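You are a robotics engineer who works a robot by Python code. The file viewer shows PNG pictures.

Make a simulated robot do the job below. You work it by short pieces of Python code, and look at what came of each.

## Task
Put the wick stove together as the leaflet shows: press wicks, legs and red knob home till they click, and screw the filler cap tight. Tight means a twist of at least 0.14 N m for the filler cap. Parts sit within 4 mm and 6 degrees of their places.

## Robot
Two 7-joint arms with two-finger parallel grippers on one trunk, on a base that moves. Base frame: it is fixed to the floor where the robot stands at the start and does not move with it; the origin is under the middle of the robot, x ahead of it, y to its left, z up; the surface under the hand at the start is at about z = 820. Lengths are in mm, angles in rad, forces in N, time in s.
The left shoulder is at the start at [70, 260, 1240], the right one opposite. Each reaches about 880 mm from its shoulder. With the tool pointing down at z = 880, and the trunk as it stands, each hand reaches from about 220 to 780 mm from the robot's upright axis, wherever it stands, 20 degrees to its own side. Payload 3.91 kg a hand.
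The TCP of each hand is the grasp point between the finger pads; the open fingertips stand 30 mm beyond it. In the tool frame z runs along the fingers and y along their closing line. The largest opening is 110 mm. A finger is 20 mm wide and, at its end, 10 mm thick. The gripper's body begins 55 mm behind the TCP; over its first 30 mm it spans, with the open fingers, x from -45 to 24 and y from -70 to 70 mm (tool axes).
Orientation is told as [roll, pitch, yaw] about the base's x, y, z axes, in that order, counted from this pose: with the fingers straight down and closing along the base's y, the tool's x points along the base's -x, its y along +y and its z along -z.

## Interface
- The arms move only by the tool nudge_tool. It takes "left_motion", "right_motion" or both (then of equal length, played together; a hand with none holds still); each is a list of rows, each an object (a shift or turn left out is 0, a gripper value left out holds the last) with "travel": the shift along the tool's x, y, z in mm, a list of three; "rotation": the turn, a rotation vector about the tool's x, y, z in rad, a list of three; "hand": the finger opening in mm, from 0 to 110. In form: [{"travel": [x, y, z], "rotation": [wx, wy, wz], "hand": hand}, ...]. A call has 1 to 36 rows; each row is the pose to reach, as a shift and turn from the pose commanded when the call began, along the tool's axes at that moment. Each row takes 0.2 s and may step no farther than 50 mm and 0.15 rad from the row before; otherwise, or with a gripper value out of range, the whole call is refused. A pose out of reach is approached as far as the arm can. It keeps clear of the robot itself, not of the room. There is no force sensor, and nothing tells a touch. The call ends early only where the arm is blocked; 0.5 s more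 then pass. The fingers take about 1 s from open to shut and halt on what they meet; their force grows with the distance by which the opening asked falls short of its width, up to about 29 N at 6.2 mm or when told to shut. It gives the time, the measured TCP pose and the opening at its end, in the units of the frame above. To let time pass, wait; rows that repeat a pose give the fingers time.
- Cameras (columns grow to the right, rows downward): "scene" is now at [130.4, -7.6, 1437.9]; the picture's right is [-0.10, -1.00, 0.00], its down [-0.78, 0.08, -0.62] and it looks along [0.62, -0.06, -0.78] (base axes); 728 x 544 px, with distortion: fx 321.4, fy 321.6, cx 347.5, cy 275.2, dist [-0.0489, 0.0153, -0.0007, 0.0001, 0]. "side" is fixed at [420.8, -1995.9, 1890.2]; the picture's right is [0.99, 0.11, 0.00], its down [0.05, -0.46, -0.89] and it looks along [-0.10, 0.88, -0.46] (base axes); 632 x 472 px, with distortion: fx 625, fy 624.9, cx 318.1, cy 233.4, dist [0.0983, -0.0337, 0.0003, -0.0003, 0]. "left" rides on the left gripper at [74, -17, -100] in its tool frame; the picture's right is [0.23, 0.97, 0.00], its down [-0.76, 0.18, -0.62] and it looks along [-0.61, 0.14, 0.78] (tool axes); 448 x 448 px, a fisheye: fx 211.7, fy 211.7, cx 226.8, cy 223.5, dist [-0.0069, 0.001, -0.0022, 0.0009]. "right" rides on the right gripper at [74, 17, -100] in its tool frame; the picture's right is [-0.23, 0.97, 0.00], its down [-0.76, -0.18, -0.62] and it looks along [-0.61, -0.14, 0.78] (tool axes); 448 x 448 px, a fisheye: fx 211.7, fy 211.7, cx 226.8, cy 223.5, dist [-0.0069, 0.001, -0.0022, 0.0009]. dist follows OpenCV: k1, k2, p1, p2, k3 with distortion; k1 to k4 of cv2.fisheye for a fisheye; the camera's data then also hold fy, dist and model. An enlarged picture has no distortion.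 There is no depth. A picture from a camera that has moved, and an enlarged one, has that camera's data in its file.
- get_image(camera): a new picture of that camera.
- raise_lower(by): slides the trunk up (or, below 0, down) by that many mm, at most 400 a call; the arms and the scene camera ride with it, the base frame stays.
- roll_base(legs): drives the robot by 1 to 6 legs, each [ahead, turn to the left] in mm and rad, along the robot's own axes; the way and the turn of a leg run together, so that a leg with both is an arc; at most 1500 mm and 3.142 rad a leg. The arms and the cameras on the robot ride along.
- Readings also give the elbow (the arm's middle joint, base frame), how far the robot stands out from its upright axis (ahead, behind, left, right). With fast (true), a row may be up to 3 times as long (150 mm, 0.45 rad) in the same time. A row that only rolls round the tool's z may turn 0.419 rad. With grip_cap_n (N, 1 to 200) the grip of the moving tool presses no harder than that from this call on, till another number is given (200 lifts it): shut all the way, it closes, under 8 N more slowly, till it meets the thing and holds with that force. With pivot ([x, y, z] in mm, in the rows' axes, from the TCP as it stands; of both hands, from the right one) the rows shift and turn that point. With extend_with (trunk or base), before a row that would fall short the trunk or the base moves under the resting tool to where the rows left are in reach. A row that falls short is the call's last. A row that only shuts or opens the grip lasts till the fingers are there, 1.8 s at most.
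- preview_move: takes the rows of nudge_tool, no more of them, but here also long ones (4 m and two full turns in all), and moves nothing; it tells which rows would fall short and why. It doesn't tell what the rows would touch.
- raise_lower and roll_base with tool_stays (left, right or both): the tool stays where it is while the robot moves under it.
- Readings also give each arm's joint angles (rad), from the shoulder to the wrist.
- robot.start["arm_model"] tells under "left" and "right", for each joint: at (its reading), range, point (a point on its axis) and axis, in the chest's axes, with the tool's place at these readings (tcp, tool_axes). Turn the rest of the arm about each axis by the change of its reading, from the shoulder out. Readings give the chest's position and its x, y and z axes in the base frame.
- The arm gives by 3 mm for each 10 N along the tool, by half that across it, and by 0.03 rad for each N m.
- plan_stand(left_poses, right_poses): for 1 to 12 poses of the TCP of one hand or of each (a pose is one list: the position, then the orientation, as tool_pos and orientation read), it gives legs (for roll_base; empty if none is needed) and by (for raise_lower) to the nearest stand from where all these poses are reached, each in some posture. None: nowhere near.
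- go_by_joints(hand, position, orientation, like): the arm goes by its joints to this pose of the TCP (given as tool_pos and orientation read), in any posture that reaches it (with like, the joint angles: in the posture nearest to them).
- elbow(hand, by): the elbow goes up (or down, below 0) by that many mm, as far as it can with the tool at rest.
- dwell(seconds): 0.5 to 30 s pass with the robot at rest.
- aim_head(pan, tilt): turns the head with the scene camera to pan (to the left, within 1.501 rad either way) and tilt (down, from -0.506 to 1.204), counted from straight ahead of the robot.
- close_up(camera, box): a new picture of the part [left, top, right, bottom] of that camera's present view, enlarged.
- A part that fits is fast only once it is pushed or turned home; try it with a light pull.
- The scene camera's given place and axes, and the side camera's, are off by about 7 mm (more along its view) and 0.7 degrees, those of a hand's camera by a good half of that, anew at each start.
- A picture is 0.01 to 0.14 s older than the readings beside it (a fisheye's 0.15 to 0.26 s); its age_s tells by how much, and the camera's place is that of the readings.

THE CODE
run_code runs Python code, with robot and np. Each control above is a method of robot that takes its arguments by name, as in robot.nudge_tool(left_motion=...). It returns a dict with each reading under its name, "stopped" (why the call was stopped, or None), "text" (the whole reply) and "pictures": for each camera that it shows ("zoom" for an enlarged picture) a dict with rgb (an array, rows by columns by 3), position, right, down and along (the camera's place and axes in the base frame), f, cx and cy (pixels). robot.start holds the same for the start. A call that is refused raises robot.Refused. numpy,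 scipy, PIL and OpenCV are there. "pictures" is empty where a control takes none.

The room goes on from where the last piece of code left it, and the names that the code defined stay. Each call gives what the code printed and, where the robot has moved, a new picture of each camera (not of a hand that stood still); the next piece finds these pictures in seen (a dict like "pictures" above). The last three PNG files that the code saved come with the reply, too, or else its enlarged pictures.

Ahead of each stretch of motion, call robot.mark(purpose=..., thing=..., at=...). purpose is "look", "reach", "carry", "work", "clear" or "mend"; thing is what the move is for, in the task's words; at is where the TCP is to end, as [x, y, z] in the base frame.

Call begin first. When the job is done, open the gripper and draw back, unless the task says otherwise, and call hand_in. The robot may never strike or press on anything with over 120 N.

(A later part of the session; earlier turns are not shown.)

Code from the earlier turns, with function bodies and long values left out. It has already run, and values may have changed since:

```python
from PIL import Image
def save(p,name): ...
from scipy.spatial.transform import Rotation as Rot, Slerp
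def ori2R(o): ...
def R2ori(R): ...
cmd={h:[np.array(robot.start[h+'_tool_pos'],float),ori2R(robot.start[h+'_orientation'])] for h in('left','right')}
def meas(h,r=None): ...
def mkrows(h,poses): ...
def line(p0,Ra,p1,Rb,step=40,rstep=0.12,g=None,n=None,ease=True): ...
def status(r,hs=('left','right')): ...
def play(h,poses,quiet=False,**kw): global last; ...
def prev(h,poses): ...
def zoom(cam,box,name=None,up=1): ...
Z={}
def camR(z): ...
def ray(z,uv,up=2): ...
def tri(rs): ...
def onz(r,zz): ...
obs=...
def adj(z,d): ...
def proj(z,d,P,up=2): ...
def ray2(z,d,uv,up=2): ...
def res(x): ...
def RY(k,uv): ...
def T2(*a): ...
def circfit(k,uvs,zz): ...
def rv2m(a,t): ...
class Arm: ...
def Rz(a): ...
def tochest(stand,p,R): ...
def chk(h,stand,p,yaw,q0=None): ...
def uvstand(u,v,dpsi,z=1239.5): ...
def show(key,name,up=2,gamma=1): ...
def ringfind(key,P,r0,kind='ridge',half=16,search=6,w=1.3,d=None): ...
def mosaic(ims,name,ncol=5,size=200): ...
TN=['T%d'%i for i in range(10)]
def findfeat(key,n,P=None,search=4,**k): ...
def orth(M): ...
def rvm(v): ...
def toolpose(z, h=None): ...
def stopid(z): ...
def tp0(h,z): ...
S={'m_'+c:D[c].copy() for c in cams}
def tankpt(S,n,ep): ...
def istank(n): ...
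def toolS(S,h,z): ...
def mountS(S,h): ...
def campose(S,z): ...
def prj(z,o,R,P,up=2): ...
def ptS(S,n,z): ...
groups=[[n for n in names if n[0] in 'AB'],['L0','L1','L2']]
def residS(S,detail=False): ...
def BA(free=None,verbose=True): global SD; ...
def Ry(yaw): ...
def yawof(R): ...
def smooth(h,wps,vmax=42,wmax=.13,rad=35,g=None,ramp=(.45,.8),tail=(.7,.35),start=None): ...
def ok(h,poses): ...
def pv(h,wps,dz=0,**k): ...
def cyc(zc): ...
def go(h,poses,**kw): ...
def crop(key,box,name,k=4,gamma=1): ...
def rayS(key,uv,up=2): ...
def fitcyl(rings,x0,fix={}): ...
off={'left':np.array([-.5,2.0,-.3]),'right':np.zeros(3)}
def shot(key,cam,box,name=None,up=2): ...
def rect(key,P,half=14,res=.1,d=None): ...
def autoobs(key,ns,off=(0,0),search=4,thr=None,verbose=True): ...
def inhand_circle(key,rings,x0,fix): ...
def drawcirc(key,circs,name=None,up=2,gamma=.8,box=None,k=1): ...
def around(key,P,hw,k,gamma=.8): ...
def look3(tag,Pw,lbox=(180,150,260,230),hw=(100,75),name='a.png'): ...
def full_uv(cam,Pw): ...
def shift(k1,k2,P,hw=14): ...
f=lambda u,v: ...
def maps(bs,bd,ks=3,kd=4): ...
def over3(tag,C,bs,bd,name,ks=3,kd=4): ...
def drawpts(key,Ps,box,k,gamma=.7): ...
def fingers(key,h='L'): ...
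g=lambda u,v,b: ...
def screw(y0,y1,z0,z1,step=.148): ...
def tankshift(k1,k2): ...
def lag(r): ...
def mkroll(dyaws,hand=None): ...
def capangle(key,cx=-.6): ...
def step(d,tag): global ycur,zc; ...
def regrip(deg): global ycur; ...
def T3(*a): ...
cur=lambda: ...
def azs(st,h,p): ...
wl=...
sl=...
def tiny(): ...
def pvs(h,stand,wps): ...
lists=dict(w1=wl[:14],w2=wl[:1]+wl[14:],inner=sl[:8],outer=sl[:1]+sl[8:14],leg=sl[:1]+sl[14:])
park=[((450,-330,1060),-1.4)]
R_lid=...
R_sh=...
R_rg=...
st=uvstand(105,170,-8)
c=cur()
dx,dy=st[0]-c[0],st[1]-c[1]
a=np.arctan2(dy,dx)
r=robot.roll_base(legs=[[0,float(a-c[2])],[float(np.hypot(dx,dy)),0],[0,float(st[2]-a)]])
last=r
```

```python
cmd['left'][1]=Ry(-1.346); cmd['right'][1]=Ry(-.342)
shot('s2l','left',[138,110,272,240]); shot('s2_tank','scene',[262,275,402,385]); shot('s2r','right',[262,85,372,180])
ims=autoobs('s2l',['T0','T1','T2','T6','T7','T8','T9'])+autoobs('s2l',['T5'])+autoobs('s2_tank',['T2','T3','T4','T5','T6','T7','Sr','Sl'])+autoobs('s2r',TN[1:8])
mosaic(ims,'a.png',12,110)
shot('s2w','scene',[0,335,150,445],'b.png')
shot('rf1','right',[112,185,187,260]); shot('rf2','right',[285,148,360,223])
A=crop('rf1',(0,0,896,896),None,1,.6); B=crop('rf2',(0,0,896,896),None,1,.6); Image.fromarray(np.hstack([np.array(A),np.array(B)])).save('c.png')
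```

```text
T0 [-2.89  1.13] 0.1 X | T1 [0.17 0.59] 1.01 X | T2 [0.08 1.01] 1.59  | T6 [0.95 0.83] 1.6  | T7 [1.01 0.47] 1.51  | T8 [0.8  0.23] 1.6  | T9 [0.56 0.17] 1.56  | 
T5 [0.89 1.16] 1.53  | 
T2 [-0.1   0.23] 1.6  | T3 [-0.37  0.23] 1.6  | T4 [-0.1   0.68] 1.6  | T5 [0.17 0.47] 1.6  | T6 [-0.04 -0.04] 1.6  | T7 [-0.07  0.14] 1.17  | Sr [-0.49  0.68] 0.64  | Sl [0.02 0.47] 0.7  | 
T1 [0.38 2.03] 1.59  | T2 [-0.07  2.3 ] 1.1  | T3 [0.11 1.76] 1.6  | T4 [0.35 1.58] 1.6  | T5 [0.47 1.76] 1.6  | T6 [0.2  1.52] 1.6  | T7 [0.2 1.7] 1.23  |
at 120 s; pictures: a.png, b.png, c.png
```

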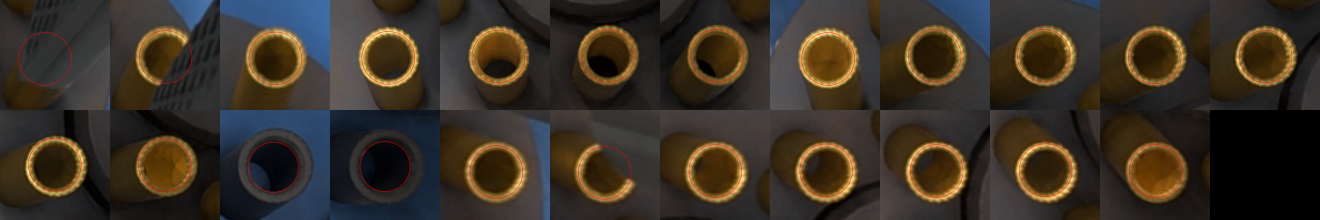

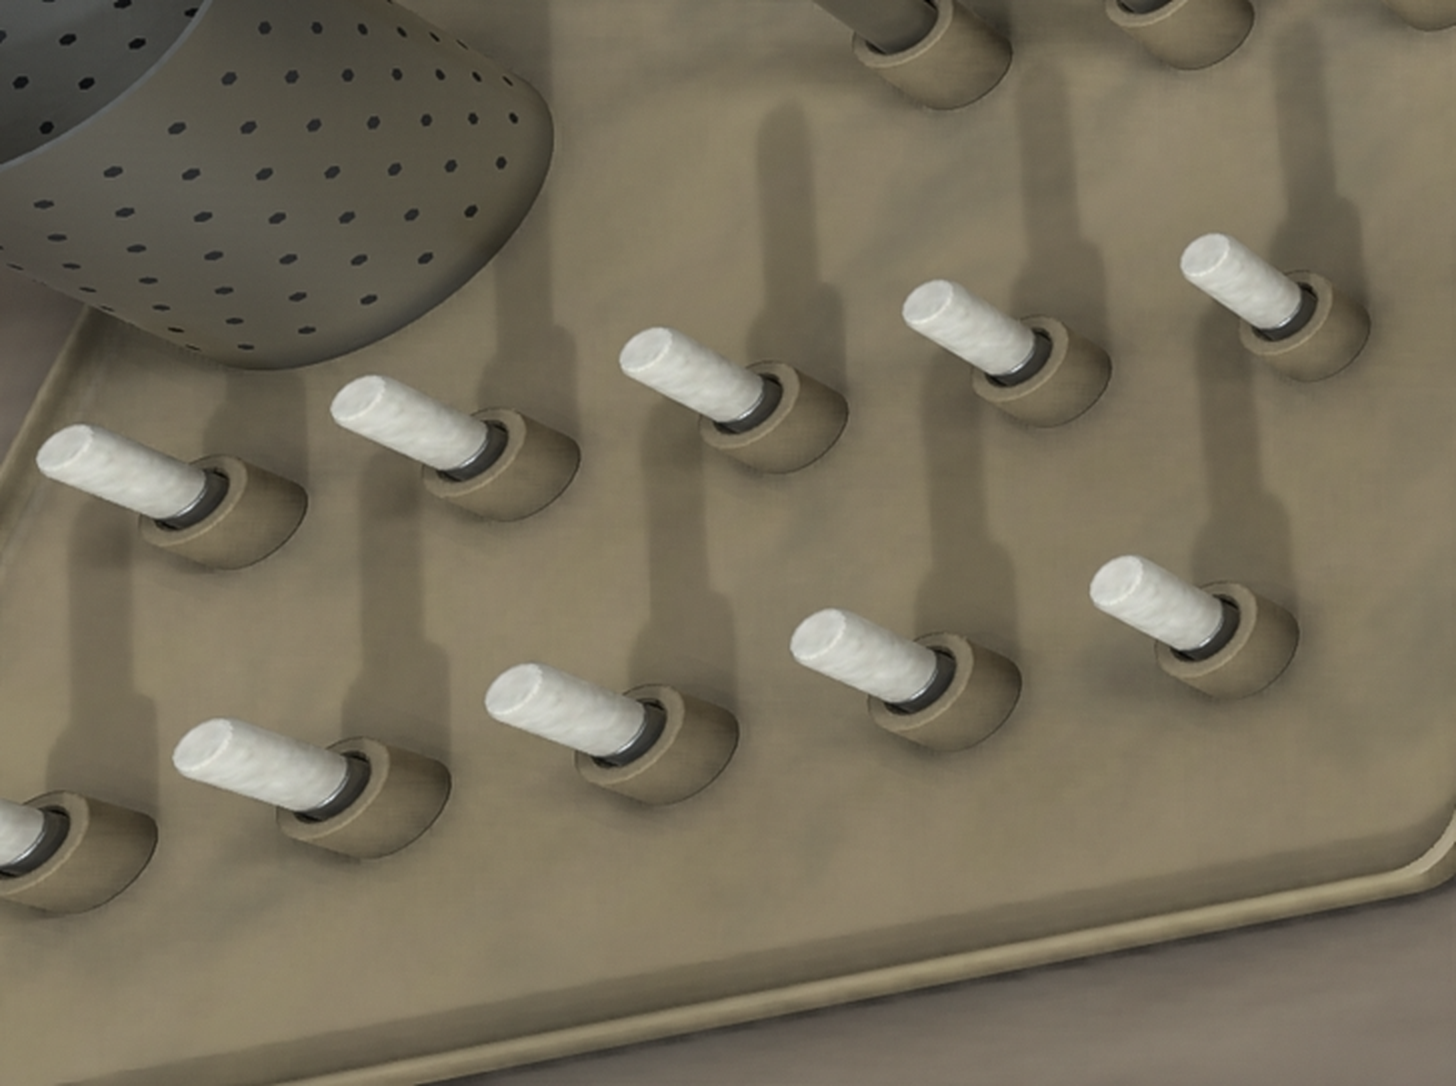

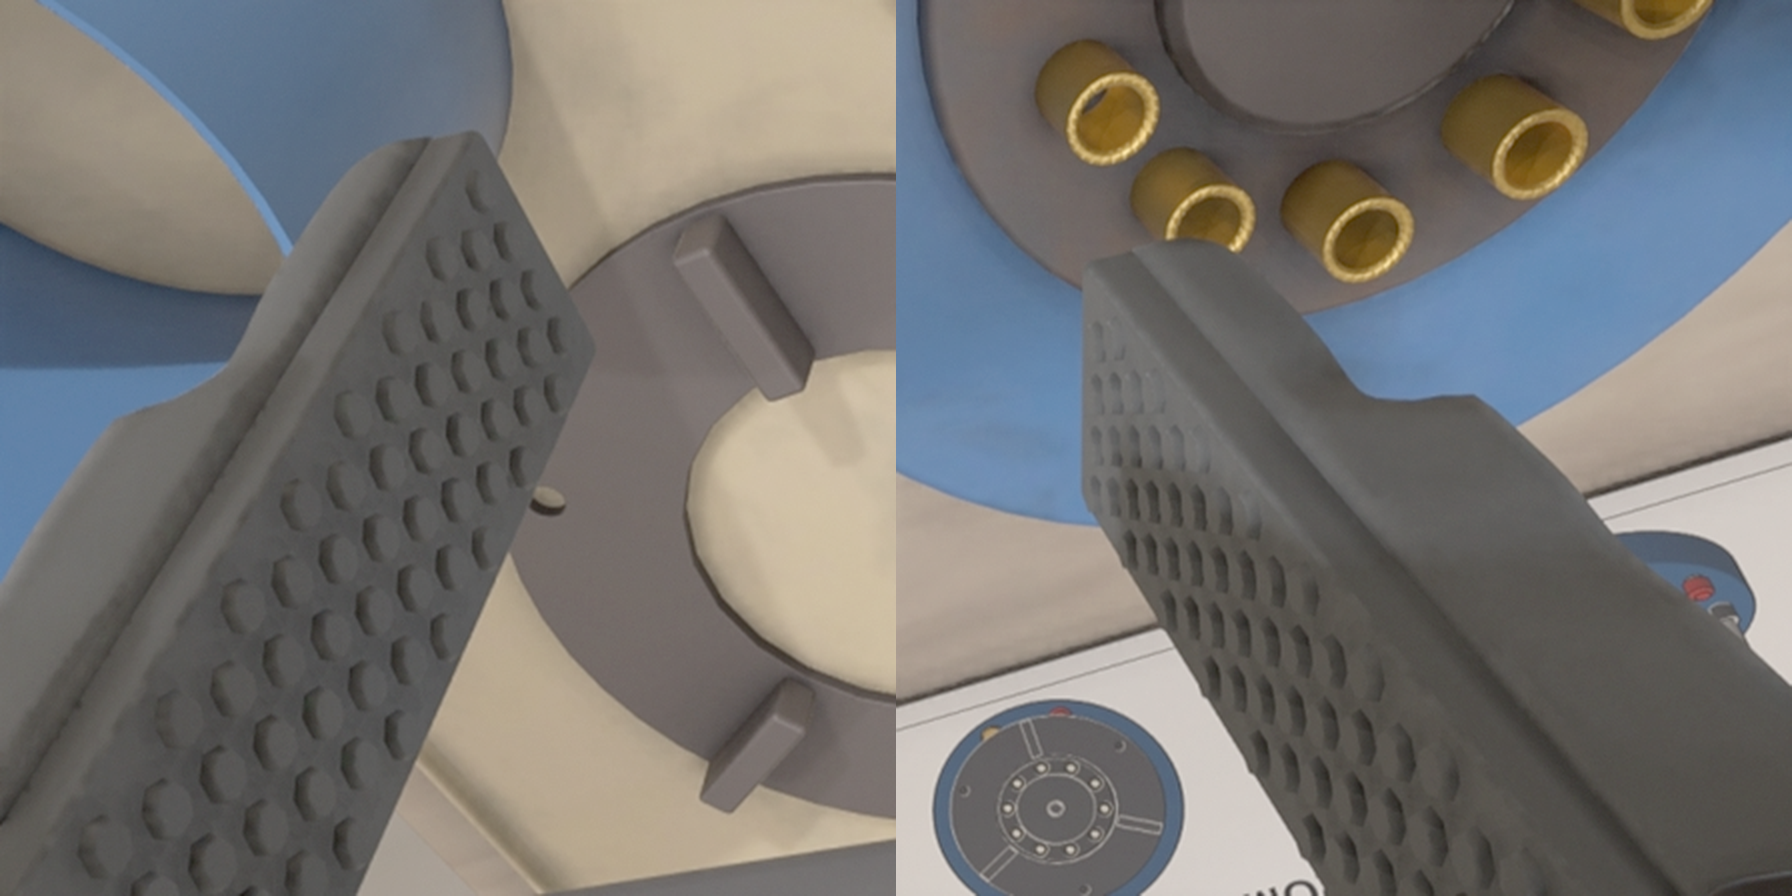

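```python
obs['s2r'].pop('T2',None)
obs['s2w']=dict(A0=(1116,580),A1=(818,634),A2=(514,688),A3=(203,745),B0=(1206,256),B1=(928,302),B2=(646,351),B3=(358,400),B4=(66,449))
obs['rf1']=dict(Fmp=(475,129),Fmm=(597,349)); obs['rf2']=dict(Fpp=(188,264),Fpm=(187,494))
S['p_B4']=2*S['p_B3']-S['p_B2']; groups[0].append('B4')
BA()
W=np.array([S['p_'+n] for n in groups[0]]); G=np.array([[1,int(n[1]),n[0]=='B'] for n in groups[0]],float); co=np.linalg.lstsq(G,W,rcond=None)[0]
print(co,np.abs(G@co-W).max(),np.linalg.norm(co[1]),np.linalg.norm(co[2]))
wick={r_+str(i):co[0]+i*co[1]+(r_=='B')*co[2] for r_ in'AB' for i in range(5)}
print(fitcyl([('z','r','s2w',[(1155,650),(1180,670),(1225,660),(1256,615),(1240,583)]),('z','r','sd_tray',[(109,648),(170,650),(139,664)]),('zb','r','s2w',[(1200,694),(1255,690),(1297,640)]),('zb','r','sd_tray',[(137,709),(112,701),(162,703)])],dict(x=644,y=431,z=842,zb=824,r=10)),wick['A0'])
for k in S:
    if k[:2]=='n_' and '120' in k: print(k,S[k][:3],S[k][3:]*1000)
print(toolS(S,'left',Z['s2l'])[0],toolS(S,'right',Z['s2r'])[0]); tiny()
```

```text
sc_tank 0.69 ; sd_tank 0.67 ; r_tank 1.09 ; sc_tray 0.55 ; sd_tray 0.53 ; l_tray 0.72 ; lf1 0.36 ; lf2 0.73 ; sf 0.85 ; s1_tank 0.51 ; s1_l 1.23 ; s1_r 0.52 ; k1c 2.06 ; k2 1.47 ; k3 0.52 ; k3t 0.47 ; k3s 0.99 ; k4t 1.05 ; k4s 0.26 ; c1s 0.45 ; c3t 0.55 ; c3s 0.86 ; c3sd 1.03 ; k4sd 0.36 ; c3 2.41 ; c16t 1.43 ; c16st 0.5 ; s2l 0.87 ; s2_tank 0.89 ; s2r 0.46 ; s2w 0.39 ; rf1 1.14 ; rf2 1.8 ; 
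cost 96.06481460363699 583
m_scene [-0.75 -1.61  4.37] [ 0.07 -0.31  0.68] sd [0.88 0.96 0.94] [0.07 0.07 0.06]
m_side [-0.21 -0.84  7.2 ] [0.51 0.21 0.12] sd [2.66 2.36 4.06] [0.06 0.07 0.1 ]
m_left [3.29 0.37 2.64] [-0.23  0.34  0.32] sd [0.22 0.36 0.44] [0.08 0.08 0.05]
m_right [1.11 3.34 2.19] [-0.27  0.1  -0.12] sd [0.27 0.43 0.45] [0.11 0.09 0.05]
fing [ 9.72 30.04  0.86] sd [0.04 0.49 0.07]
tankdim [ 54.03 105.93 116.84 116.8  913.65 901.34 892.07 896.28  -0.63  -3.42   2.16] sd [0.08 0.15 0.24 0.26 0.62 0.64 0.68 0.69 0.   0.   0.  ]
tank0 [612.98 -26.2    0.29] sd [0.32 0.28 0.  ]
[[644.13 431.72 877.28]
 [ 15.19  57.95  -0.01]
 [ 72.18 -19.18  -0.01]] 0.10132919993316136 59.903448135909166 74.68219402430933
{'x': 644.6, 'y': 432.01, 'z': 842.85, 'zb': 826.32, 'r': 10.46, 'rms': 0.49} [644.13 431.72 877.28]
n_left_120.0 [-0.57 -0.04  0.77] [-0.14  0.2   0.45]
n_scene_120.0 [ 0.17 -0.16 -0.14] [-0.37 -0.13 -0.23]
n_right_120.0 [-0.24 -0.89 -0.22] [-0.41  0.16 -0.13]
[ 617.51   11.86 1011.19] [ 497.77 -179.09 1186.84]
at 120 s; pictures: t.png
```

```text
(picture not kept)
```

```python
def resample(h,poses,n):
    allp=[(cmd[h][0],cmd[h][1],None)]+list(poses); m=len(poses); out=[]
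    for t in np.arange(1,n+1)/n*m:
        i=min(int(np.floor(t-1e-9)),m-1); f=t-i; a,b=allp[i],allp[i+1]
        out.append((a[0]+(b[0]-a[0])*f,a[1]@Rot.from_rotvec(Rot.from_matrix(a[1].T@b[1]).as_rotvec()*f).as_matrix(),b[2]))
    return out
def go2(PL,PR,**kw):
    global last
    n=max(len(PL),len(PR))
    if len(PL)<n: PL=resample('left',PL,n)
    if len(PR)<n: PR=resample('right',PR,n)
    a=dict(left_motion=mkrows('left',PL),right_motion=mkrows('right',PR))
    t=robot.preview_move(**a)['text']
    if 'every row is in reach' not in t or 'fall short' in t: raise RuntimeError(t)
    r=robot.nudge_tool(**a,**kw); last=r
    cmd['left']=[np.array(PL[-1][0],float),PL[-1][1]]; cmd['right']=[np.array(PR[-1][0],float),PR[-1][1]]
    if r['stopped']: print('STOPPED',r['text'])
    status(r); return r
yk=-1.35; off['left']=np.array([.3,-.5,.6])
w=wick['A0']; tg=np.array([w[0],w[1],915])-off['left']
robot.mark(purpose='reach',thing='wick',at=[w[0],w[1],886])
PL=smooth('left',[([tg[0],tg[1]-10,960],yk),(tg,yk)],g=30,rad=40)
PR=smooth('right',[([430,-345,1100],-1.4)],g=40)
r=go2(PL,PR)
shot('w0h','left',[182,135,262,215]); show('w0h','a.png',2,.9)
```

```text
left pos [644.4, 431.2, 914.2] ori [0.002, -0.001, -1.342] grip 30.5 cmd [643.8 432.2 914.4] [ 0.    0.   -1.35] q [1.593, 1.141, -2.157, 2.002, -1.044, -0.218, 1.365] elb [570.5, 616.9, 1303.3]
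right pos [429.8, -345.6, 1100.0] ori [0.001, 0.001, -1.404] grip 39.6 cmd [ 430. -345. 1100.] [ 0.   0.  -1.4] q [2.15, 0.885, -2.243, 2.133, -1.21, 0.194, -2.485] elb [237.4, -466.4, 1439.7]
clock 123.7 stopped None chest [136.0, 141.8, 1314.4]
at 124 s; pictures: scene, right, left, side, a.png
```

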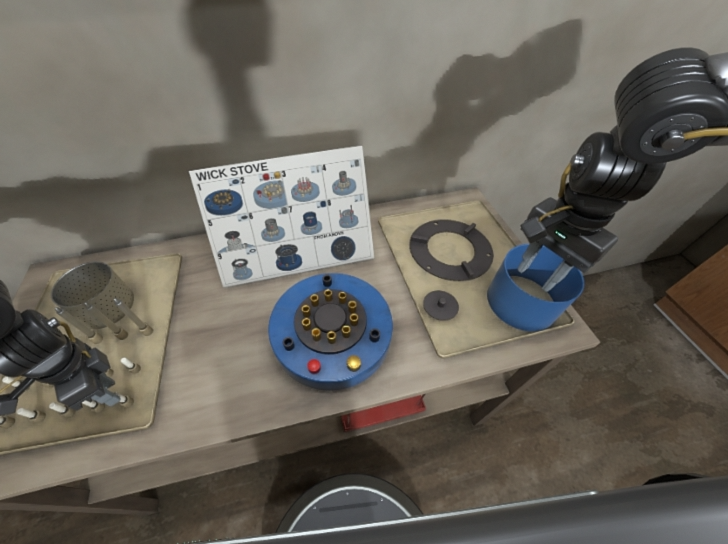

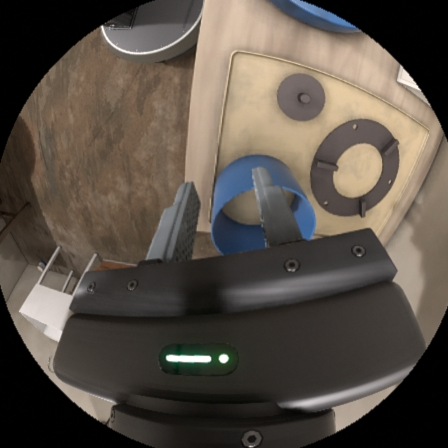

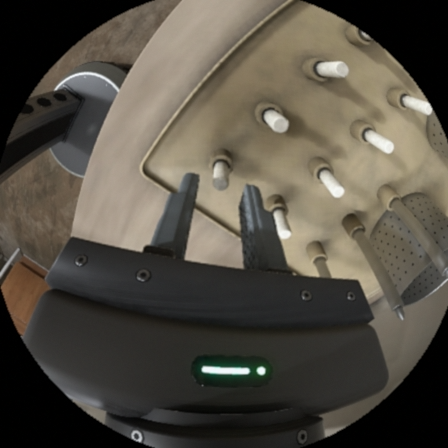

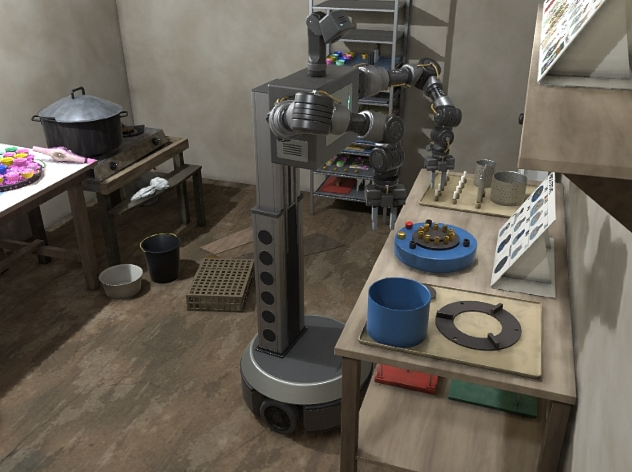

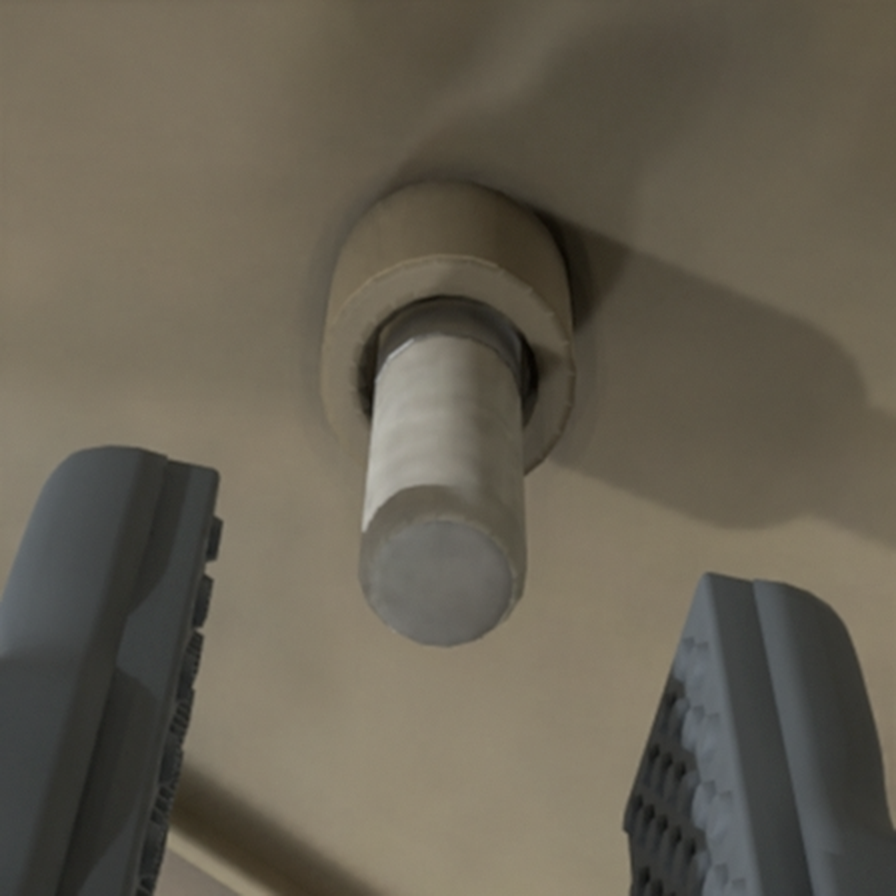

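```python
p,R=toolS(S,'left',Z['w0h']); print(p,p-cmd['left'][0])
d=fitcyl([('zt','rt','w0h',[(372,581),(512,581),(442,519),(442,646)]),('zf','r','w0h',[(440,335),(400,346),(487,346)]),('zh','rh','w0h',[(320,375),(577,372),(445,256),(550,452)]),('zh','ri','w0h',[(360,378),(538,378),(447,295)]),('zb','rh','w0h',[(440,181),(380,200),(520,203)])],dict(x=644,y=431,rt=4.7,zf=847,zh=843,rh=10.4,ri=7,zb=824),dict(zt=877.3,r=5.7)); print(d)
print(R.T@(np.array([d['x'],d['y'],877.3])-p),wick['A0'])
a,b=onz(rayS('w0h',(359,560)),874.5),onz(rayS('w0h',(526,560)),874.5); print('dia',np.linalg.norm(a-b))
shot('w0o','left',[255,105,350,245]); z=Z['w0o']
print({n:np.round(prj(z,*campose(S,z),wick[n])[0]) for n in('A1','B0','B1')}); show('w0o','a.png',2,1.3)
```

```text
[644.7  431.05 914.64] [ 0.87 -1.17  0.24]
{'x': 644.75, 'y': 432.12, 'rt': 4.9, 'zf': 846.94, 'zh': 843.14, 'rh': 10.5, 'ri': 7.29, 'zb': 825.56, 'rms': 0.09}
[ 1.06  0.22 37.34] [644.13 431.72 877.28]
dia 11.777798783744256
{'A1': array([270., 230.]), 'B0': array([273., 832.]), 'B1': array([595., 600.])}
at 124 s; pictures: a.png
```

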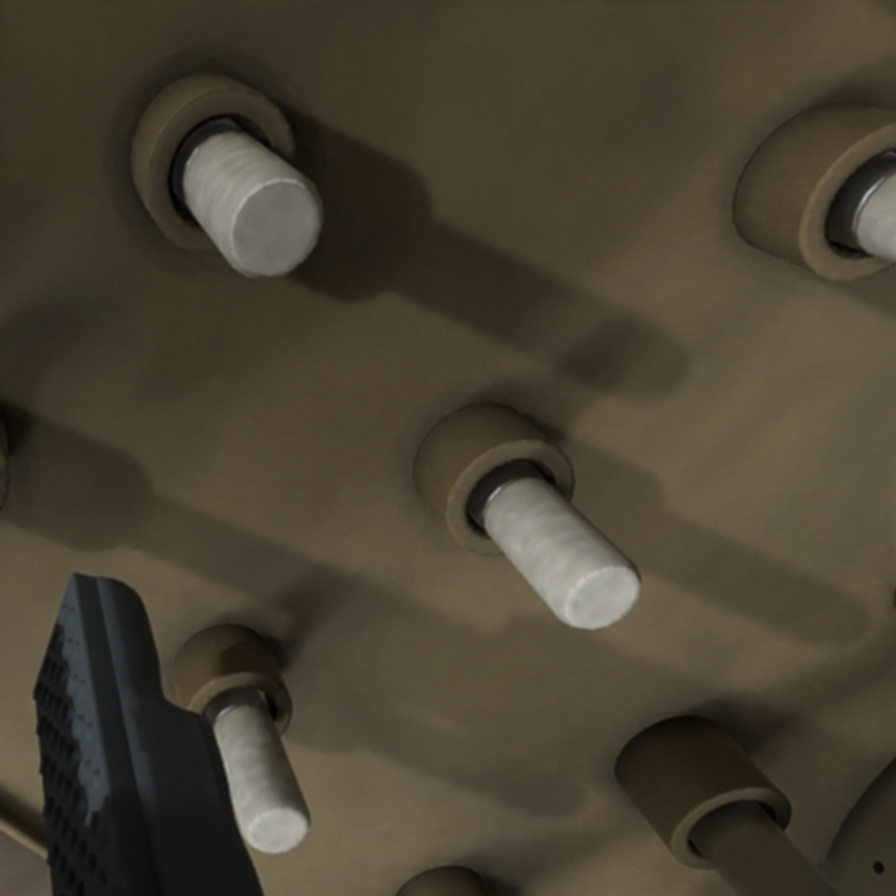

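```python
obs['w0o']=dict(A1=(276,228),B1=(602,597),B0=(277,831)); obs['w0h']=dict(A0=(442,581),Fmp=(220,471),Fpp=(707,572),Fpm=(622,825))
p0=cmd['left'][0].copy(); q=p0+Ry(yk)@np.array([1.0,.2,28.6])
P=[(p0+(q-p0)*t,Ry(yk),24) for t in (.35,.75,1)]+[(q,Ry(yk),0)]
r=go('left',P)
shot('w0g','left',[182,150,262,230]); show('w0g','a.png',2,.8)
```

```text
left pos [644.5, 431.8, 885.6] ori [0.002, 0.001, -1.342] grip 10.7 cmd [643.8 433.2 885.8] [ 0.    0.   -1.35] q [1.513, 1.119, -2.161, 1.944, -0.972, -0.246, 1.323] elb [573.7, 609.9, 1286.3]
clock 125.2 stopped None chest [136.2, 141.6, 1314.4]
at 125 s; pictures: scene, left, side, a.png
```

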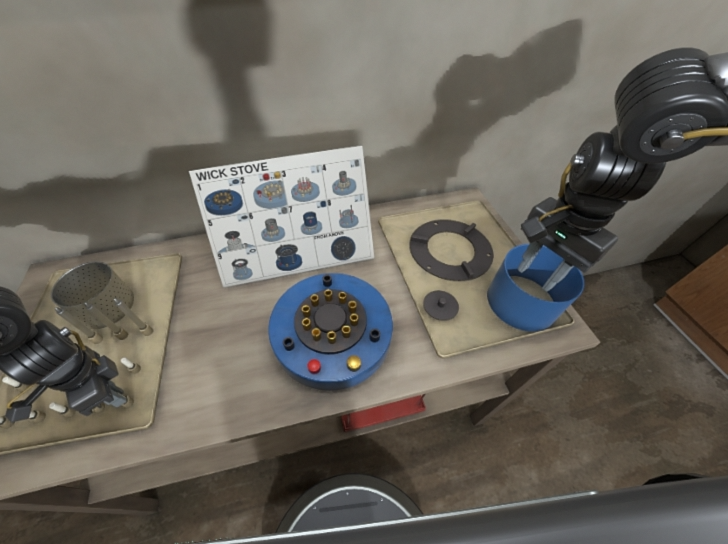

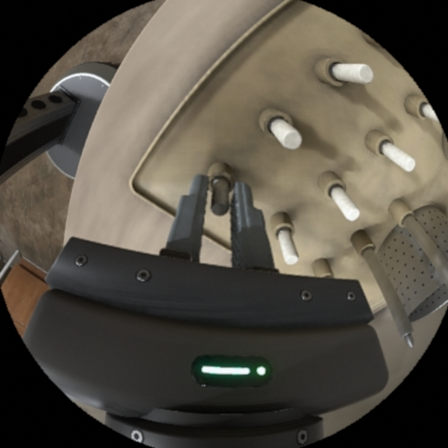

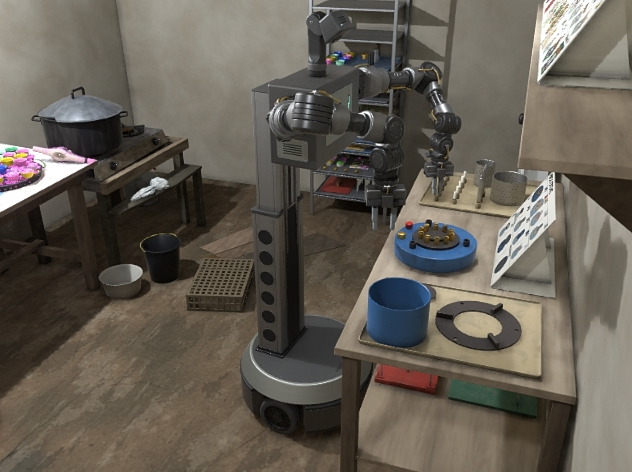

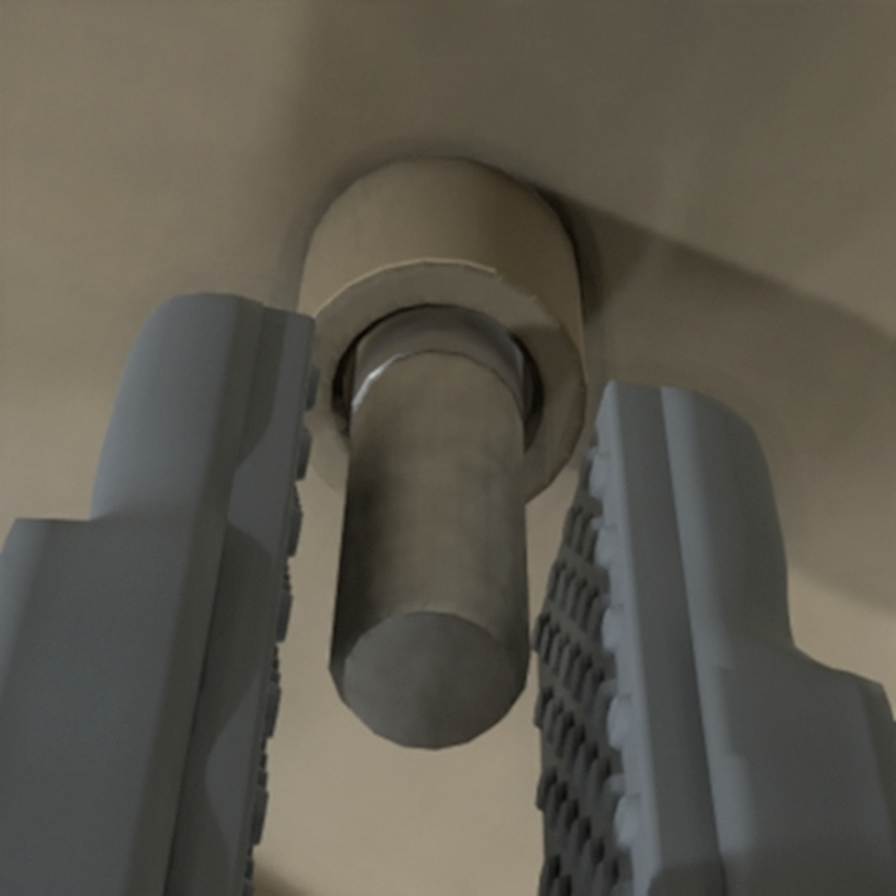

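```python
r=robot.get_image(camera='left'); print(r['taken'],r['text'])
shot('w0g','left',[182,150,262,230]); show('w0g','a.png',2,.8)
```

```text
taken
at 125 s; pictures: a.png
```

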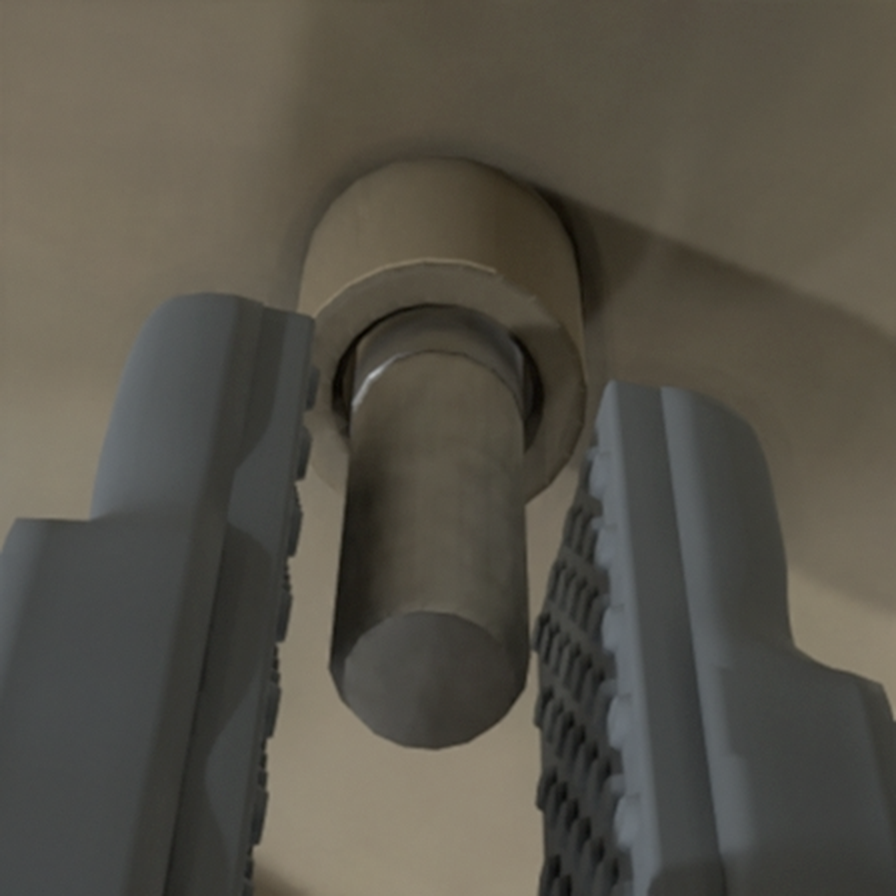

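```python
p,R=toolS(S,'left',Z['w0g']); c=onz(rayS('w0g',(433,680)),877.3); print(p,p-cmd['left'][0],R.T@(c-p))
def settle(P,h='left'):
    # ease out: split the last step so that the hand arrives very slowly and the pictures show it at rest
    a=P[-2][0] if len(P)>1 else cmd[h][0]; b,R,g=P[-1]; d=np.linalg.norm(b-a)
    return P[:-1]+[(b+(a-b)*min(.5,.25/max(d,1e-6)),R,g),(b,R,g)]
tb=tankpt(S,'T3',0); ih=np.array([.6,0,61]); off['left']=np.array([.7,-1.2,.2])
tg=tb+[0,0,24]-Ry(yk)@ih-off['left']
robot.mark(purpose='carry',thing='wick',at=(tg-[0,0,48]).tolist())
p0=cmd['left'][0]
P=settle(smooth('left',[([p0[0],p0[1],945],yk),([630,200,1002],yk),(tg,yk)],rad=[30,100],ramp=(.3,.6),tail=(.7,.35)))
print(len(P)); r=go('left',P)
look3('w0t',tb+[0,0,12],lbox=(182,130,262,210))
```

```text
[644.96 432.53 885.84] [ 1.16 -0.71  0.04] [-0.67  0.49  8.54]
17
left pos [612.9, -81.0, 999.1] ori [0.002, 0.001, -1.342] grip 10.7 cmd [611.2 -79.6 998.5] [ 0.    0.   -1.35] q [1.641, -0.192, -1.922, 1.227, -1.25, 0.183, 2.002] elb [599.8, 148.8, 1335.8]
clock 129.0 stopped None chest [135.4, 141.2, 1318.4]
w0ts box (np.int64(622), np.int64(440), np.int64(822), np.int64(640)) k 3
w0tsd box (np.int64(554), np.int64(397), np.int64(704), np.int64(547)) k 4
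at 129 s; pictures: scene, left, side, a.png
```

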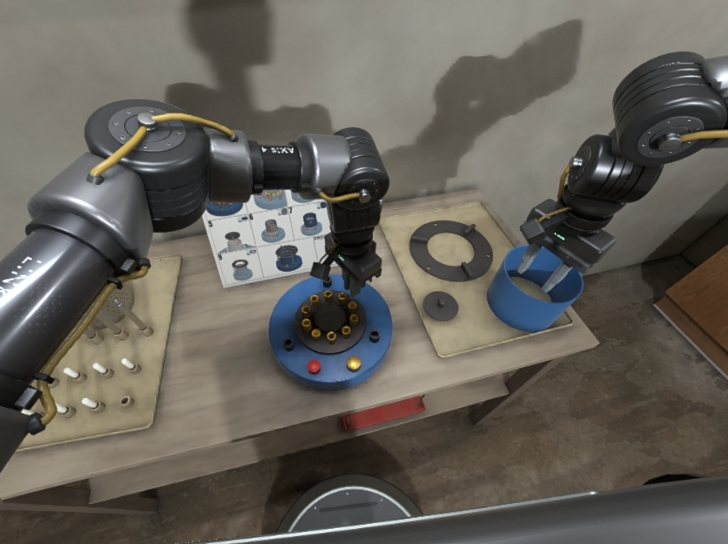

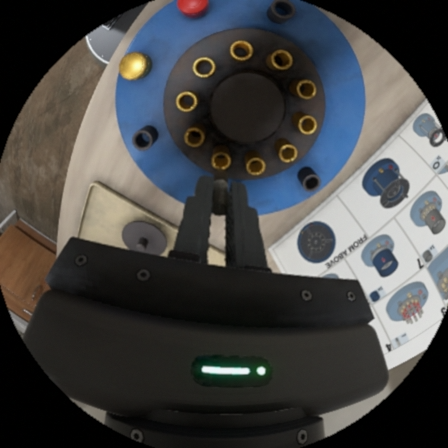

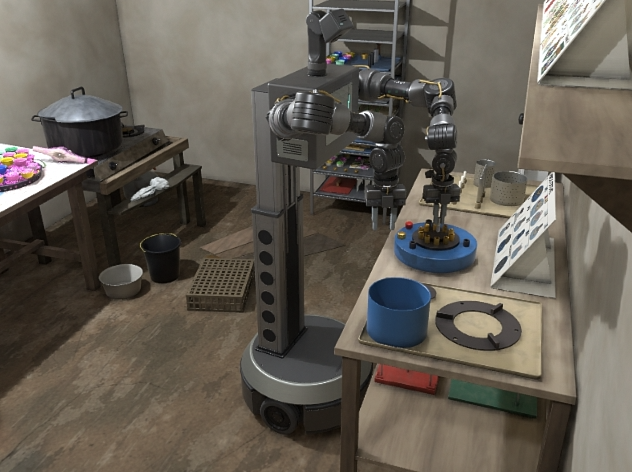

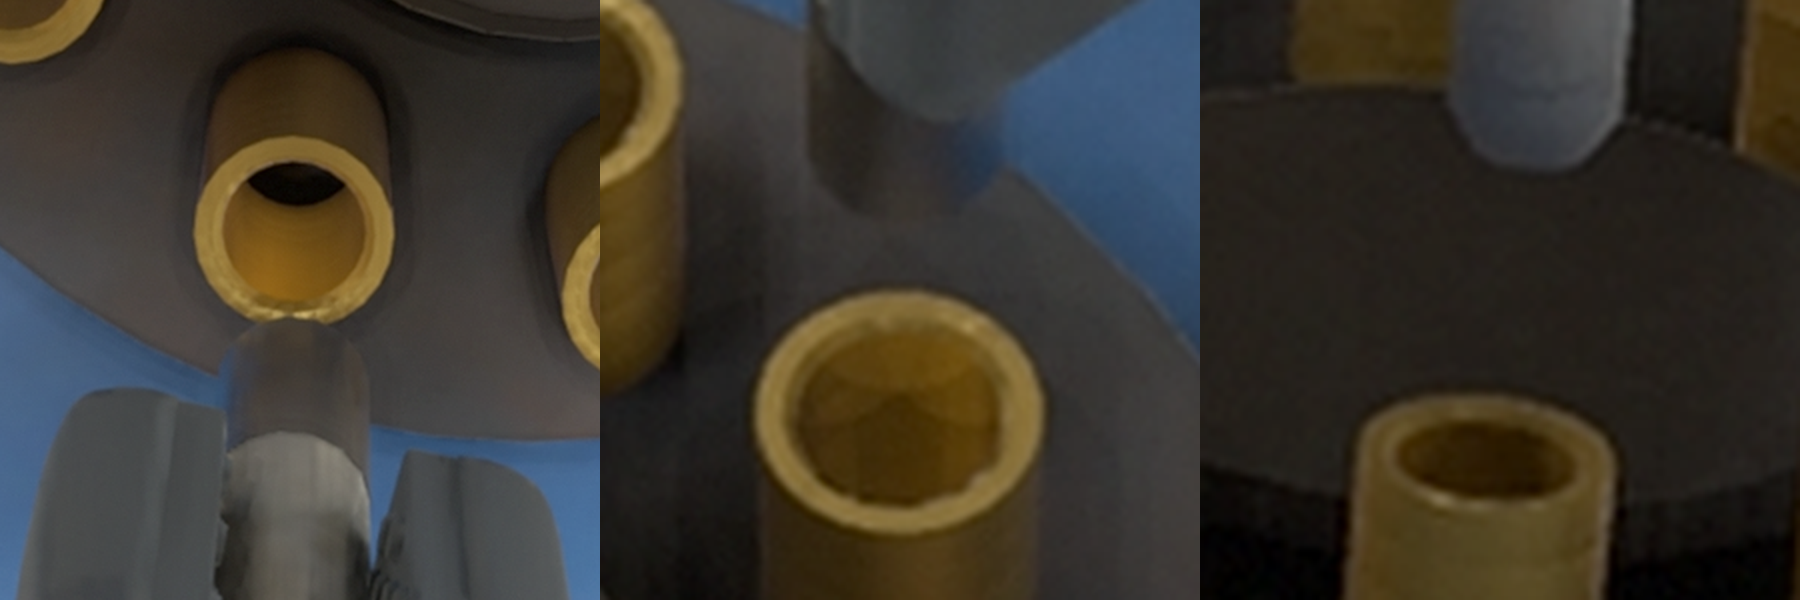

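```python
shot('w0tt','left',[170,35,322,185]); ims=autoobs('w0tt',TN)+autoobs('w0t',['T3'])+autoobs('w0ts',TN[2:9]+['Sr'])
BA()
a,b,c=maps((622,440),(554,397))
rings=[('zc','r','w0ts',[b(808,165),b(830,195),b(875,216),b(950,212),b(995,180)]),('zc','r','w0tsd',[c(1448,92),c(1626,100)]),('zc','r','w0t',[a(222,368),a(240,340),a(345,340),a(368,375)]),
       ('zb','rb','w0tsd',[c(1495,163),c(1535,173),c(1582,166)]),('zb','rb','w0t',[a(293,318),a(265,323),a(325,324)]),('zf','r','w0t',[a(295,432),a(255,437),a(335,445),a(228,456),a(358,468)])]
d=fitcyl(rings,dict(x=611,y=-80,zc=942,zb=938,rb=3.8,zf=960,r=6)); print(d)
p,R=toolS(S,'left',Z['w0t']); tb=tankpt(S,'T3',0); print(p,p-cmd['left'][0],'inhand',R.T@(np.array([d['x'],d['y'],d['zb']])-p),'tube',tb)
over3('w0t',[(d['x'],d['y'],d['zb'],d['rb']),(d['x'],d['y'],d['zc'],d['r']),(d['x'],d['y'],d['zf'],d['r']),(*tb,7.7)],(622,440),(554,397),'a.png')
```

```text
T0 [ 0.38 -0.37] 1.59  | T1 [0.32 0.02] 1.6  | T2 [0.44 0.2 ] 1.59  | T3 [0.65 0.56] 1.4  | T4 [1.01 0.5 ] 1.57  | T5 [ 1.25 -0.07] 1.6  | T6 [ 1.19 -0.61] 1.6  | T7 [ 0.95 -1.  ] 1.5  | T8 [ 0.77 -1.15] 1.51  | T9 [ 0.77 -0.67] 1.6  | 
T3 [0.71 0.41] 1.29  | 
T2 [-0.28  0.11] 1.59  | T3 [-0.19  0.23] 1.41  | T4 [-0.07  0.35] 1.42  | T5 [-0.1   0.35] 1.46  | T6 [-0.37 -0.01] 1.6  | T7 [-0.25  0.11] 1.12  | T8 [-0.13  0.08] 1.4  | Sr [0.02 0.05] 0.63  | 
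sc_tank 0.72 ; sd_tank 0.64 ; r_tank 1.1 ; sc_tray 0.55 ; sd_tray 0.53 ; l_tray 0.67 ; lf1 0.76 ; lf2 0.73 ; sf 0.98 ; s1_tank 0.53 ; s1_l 1.22 ; s1_r 0.53 ; k1c 1.72 ; k2 1.38 ; k3 0.52 ; k3t 0.45 ; k3s 0.97 ; k4t 1.03 ; k4s 0.25 ; c1s 0.45 ; c3t 0.6 ; c3s 0.94 ; c3sd 1.0 ; k4sd 0.36 ; c3 2.61 ; c16t 1.47 ; c16st 0.54 ; s2l 0.81 ; s2_tank 0.89 ; s2r 0.43 ; s2w 0.42 ; rf1 0.99 ; rf2 2.23 ; w0o 0.26 ; w0h 5.2 ; w0tt 0.93 ; w0t 0.76 ; w0ts 0.6 ; 
cost 128.42654697034425 653
m_scene [-0.76 -1.88  4.38] [ 0.05 -0.31  0.68] sd [0.82 0.92 0.85] [0.07 0.07 0.05]
m_side [-0.22 -0.65  6.24] [0.5  0.21 0.13] sd [2.31 2.16 3.81] [0.06 0.06 0.09]
m_left [3.27 0.33 2.66] [-0.22  0.36  0.3 ] sd [0.2  0.36 0.43] [0.07 0.07 0.05]
m_right [1.17 3.25 2.22] [-0.3   0.08 -0.13] sd [0.26 0.43 0.44] [0.11 0.09 0.06]
fing [ 9.76 30.03  0.84] sd [0.05 0.49 0.06]
tankdim [ 54.03 105.98 116.91 116.88 913.28 900.98 891.74 895.96  -0.63  -3.42   2.17] sd [0.07 0.14 0.23 0.25 0.6  0.62 0.66 0.67 0.   0.   0.  ]
tank0 [613.22 -26.22   0.29] sd [0.28 0.26 0.  ]
{'x': 613.01, 'y': -81.19, 'zc': 941.72, 'zb': 938.26, 'rb': 4.46, 'zf': 961.18, 'r': 6.01, 'rms': 0.13}
[ 612.4   -80.21 1000.09] [ 1.18 -0.61  1.64] inhand [-1.11  0.23 61.83] tube [612.04 -80.24 913.28]
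at 129 s; pictures: a.png
```

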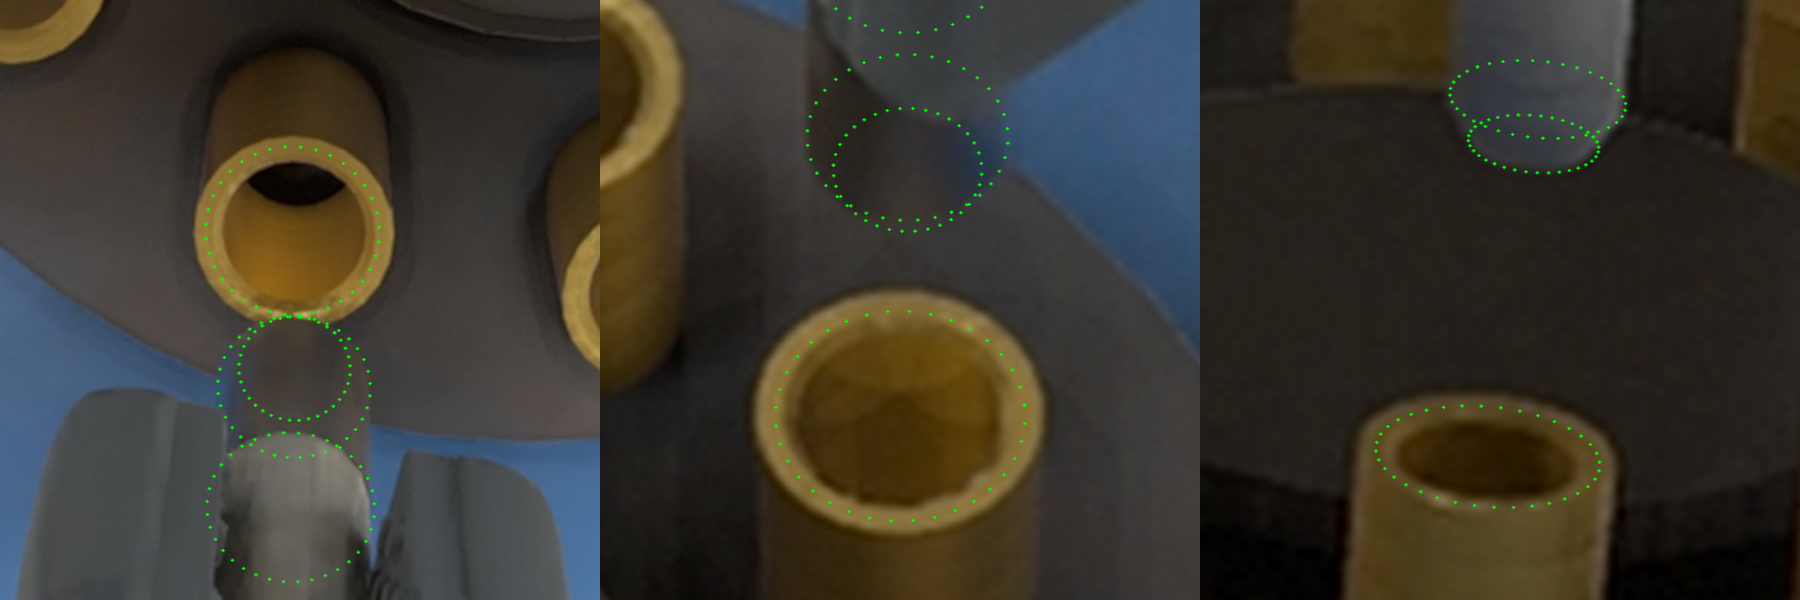

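```python
for n in('Fmp','Fpp','Fpm'): obs['w0h'].pop(n)
p0=cmd['left'][0].copy(); cx=np.array([-1.,1,0])
robot.mark(purpose='work',thing='wick',at=[612,-79,951])
P=[(p0+cx*min(1,dz/15)-[0,0,dz],Ry(yk),None) for dz in (8,18,25,31,38,44,49,53,56,56.2)]
r=go('left',P)
look3('w0p',tb+[0,0,2],lbox=(182,150,262,230))
```

```text
left pos [611.6, -78.1, 950.6] ori [0.002, 0.001, -1.342] grip 10.6 cmd [610.2 -78.6 942.3] [ 0.    0.   -1.35] q [1.555, -0.218, -2.0, 1.155, -1.175, 0.154, 1.974] elb [592.7, 140.7, 1302.3]
clock 131.3 stopped None chest [134.3, 143.0, 1319.1]
w0ps box (np.int64(622), np.int64(441), np.int64(822), np.int64(641)) k 3
w0psd box (np.int64(554), np.int64(398), np.int64(704), np.int64(548)) k 4
at 131 s; pictures: scene, left, side, a.png
```

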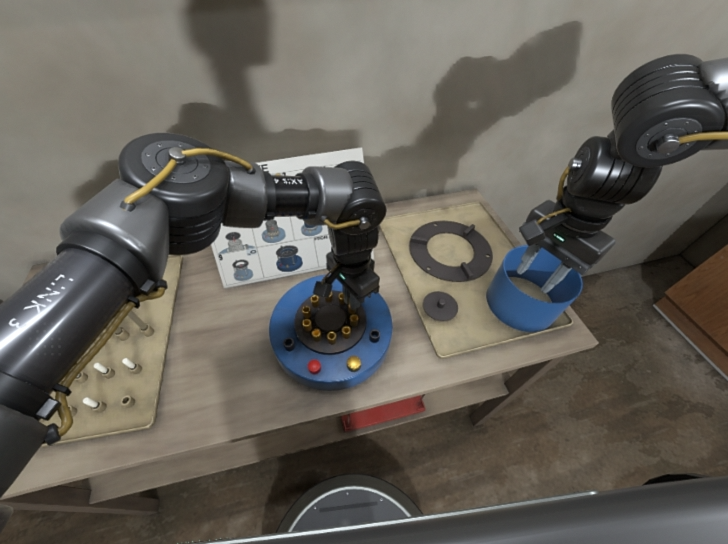

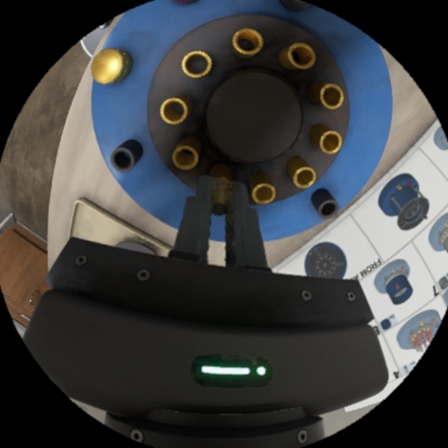

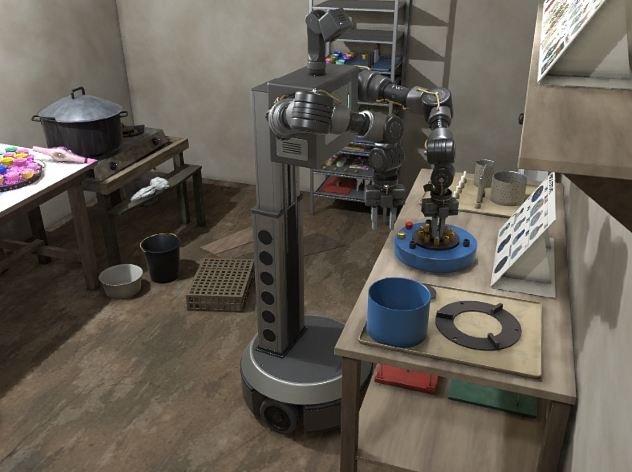

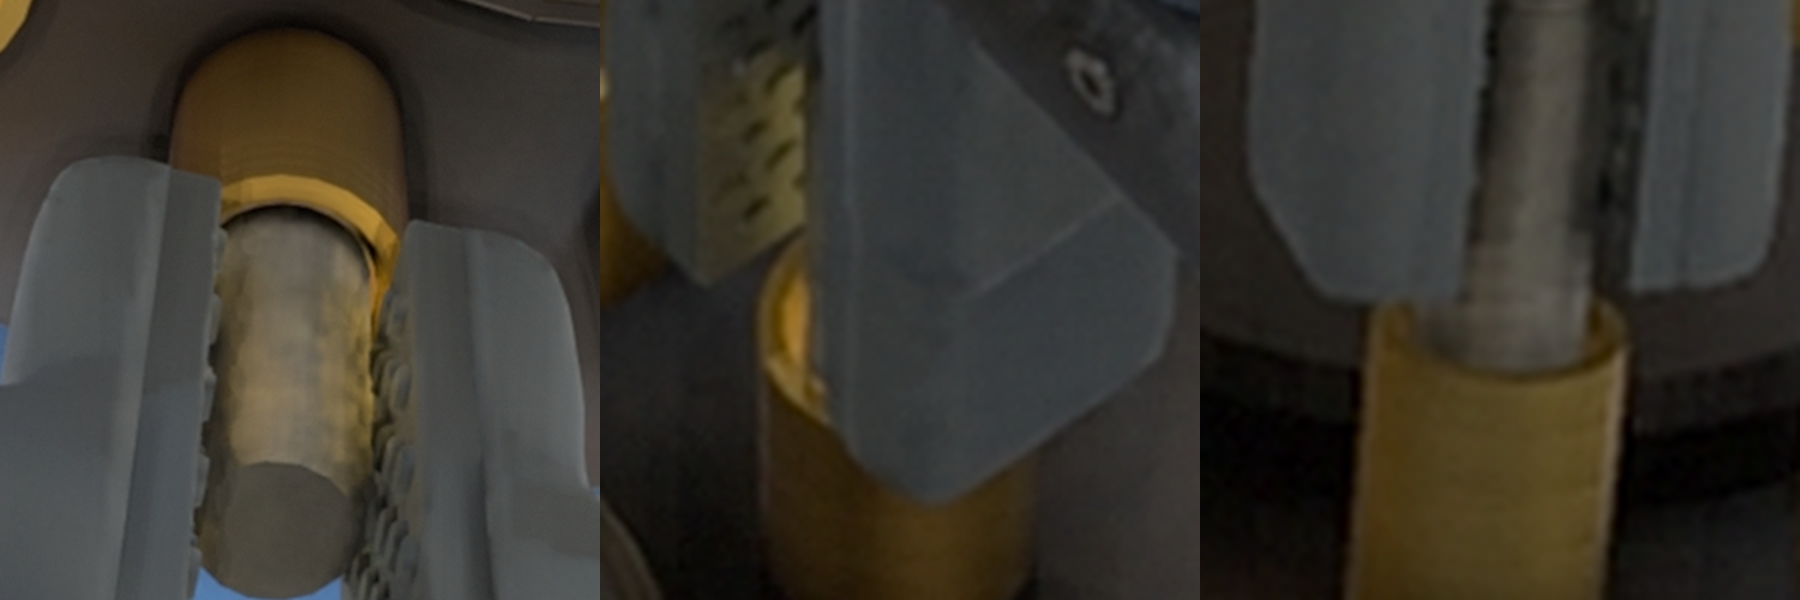

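```python
q=cmd['left'][0].copy(); zp=last['left_tool_pos'][2]
P=[(np.array([q[0],q[1],zz]),Ry(yk),None) for zz in (947,950.5,951.9,952)]
r=go('left',P)
shot('w0q','left',(182,150,262,230)); u=full_uv('side',tb+[0,0,2]); shot('w0qsd','side',[u[0]-52,u[1]-39,u[0]+53,u[1]+39])
print('dz reading',r['left_tool_pos'][2]-zp,'finger in side view',shift('w0psd','w0qsd',tb+[-12,-10,10],10),'tube',shift('w0psd','w0qsd',tb+[0,-9,-10],12),'tube in hand view',shift('w0p','w0q',tb+[0,9,-22],40))
A=crop('w0p',(148,148,748,748),None,1,.7); B=crop('w0q',(148,148,748,748),None,1,.7); Image.fromarray(np.hstack([np.array(A),np.array(B)])).save('a.png')
```

```text
left pos [611.7, -78.1, 950.6] ori [0.002, 0.001, -1.344] grip 10.6 cmd [610.2 -78.6 952. ] [ 0.    0.   -1.35] q [1.559, -0.215, -1.995, 1.166, -1.178, 0.148, 1.979] elb [593.3, 143.0, 1301.3]
clock 132.2 stopped None chest [135.2, 141.7, 1317.8]
dz reading 0.0 finger in side view (array([ 0.09, -0.05]), 0.997) tube (array([-0.05, -0.07]), 0.996) tube in hand view (array([-0., -0.]), 0.997)
at 132 s; pictures: scene, side, a.png
```

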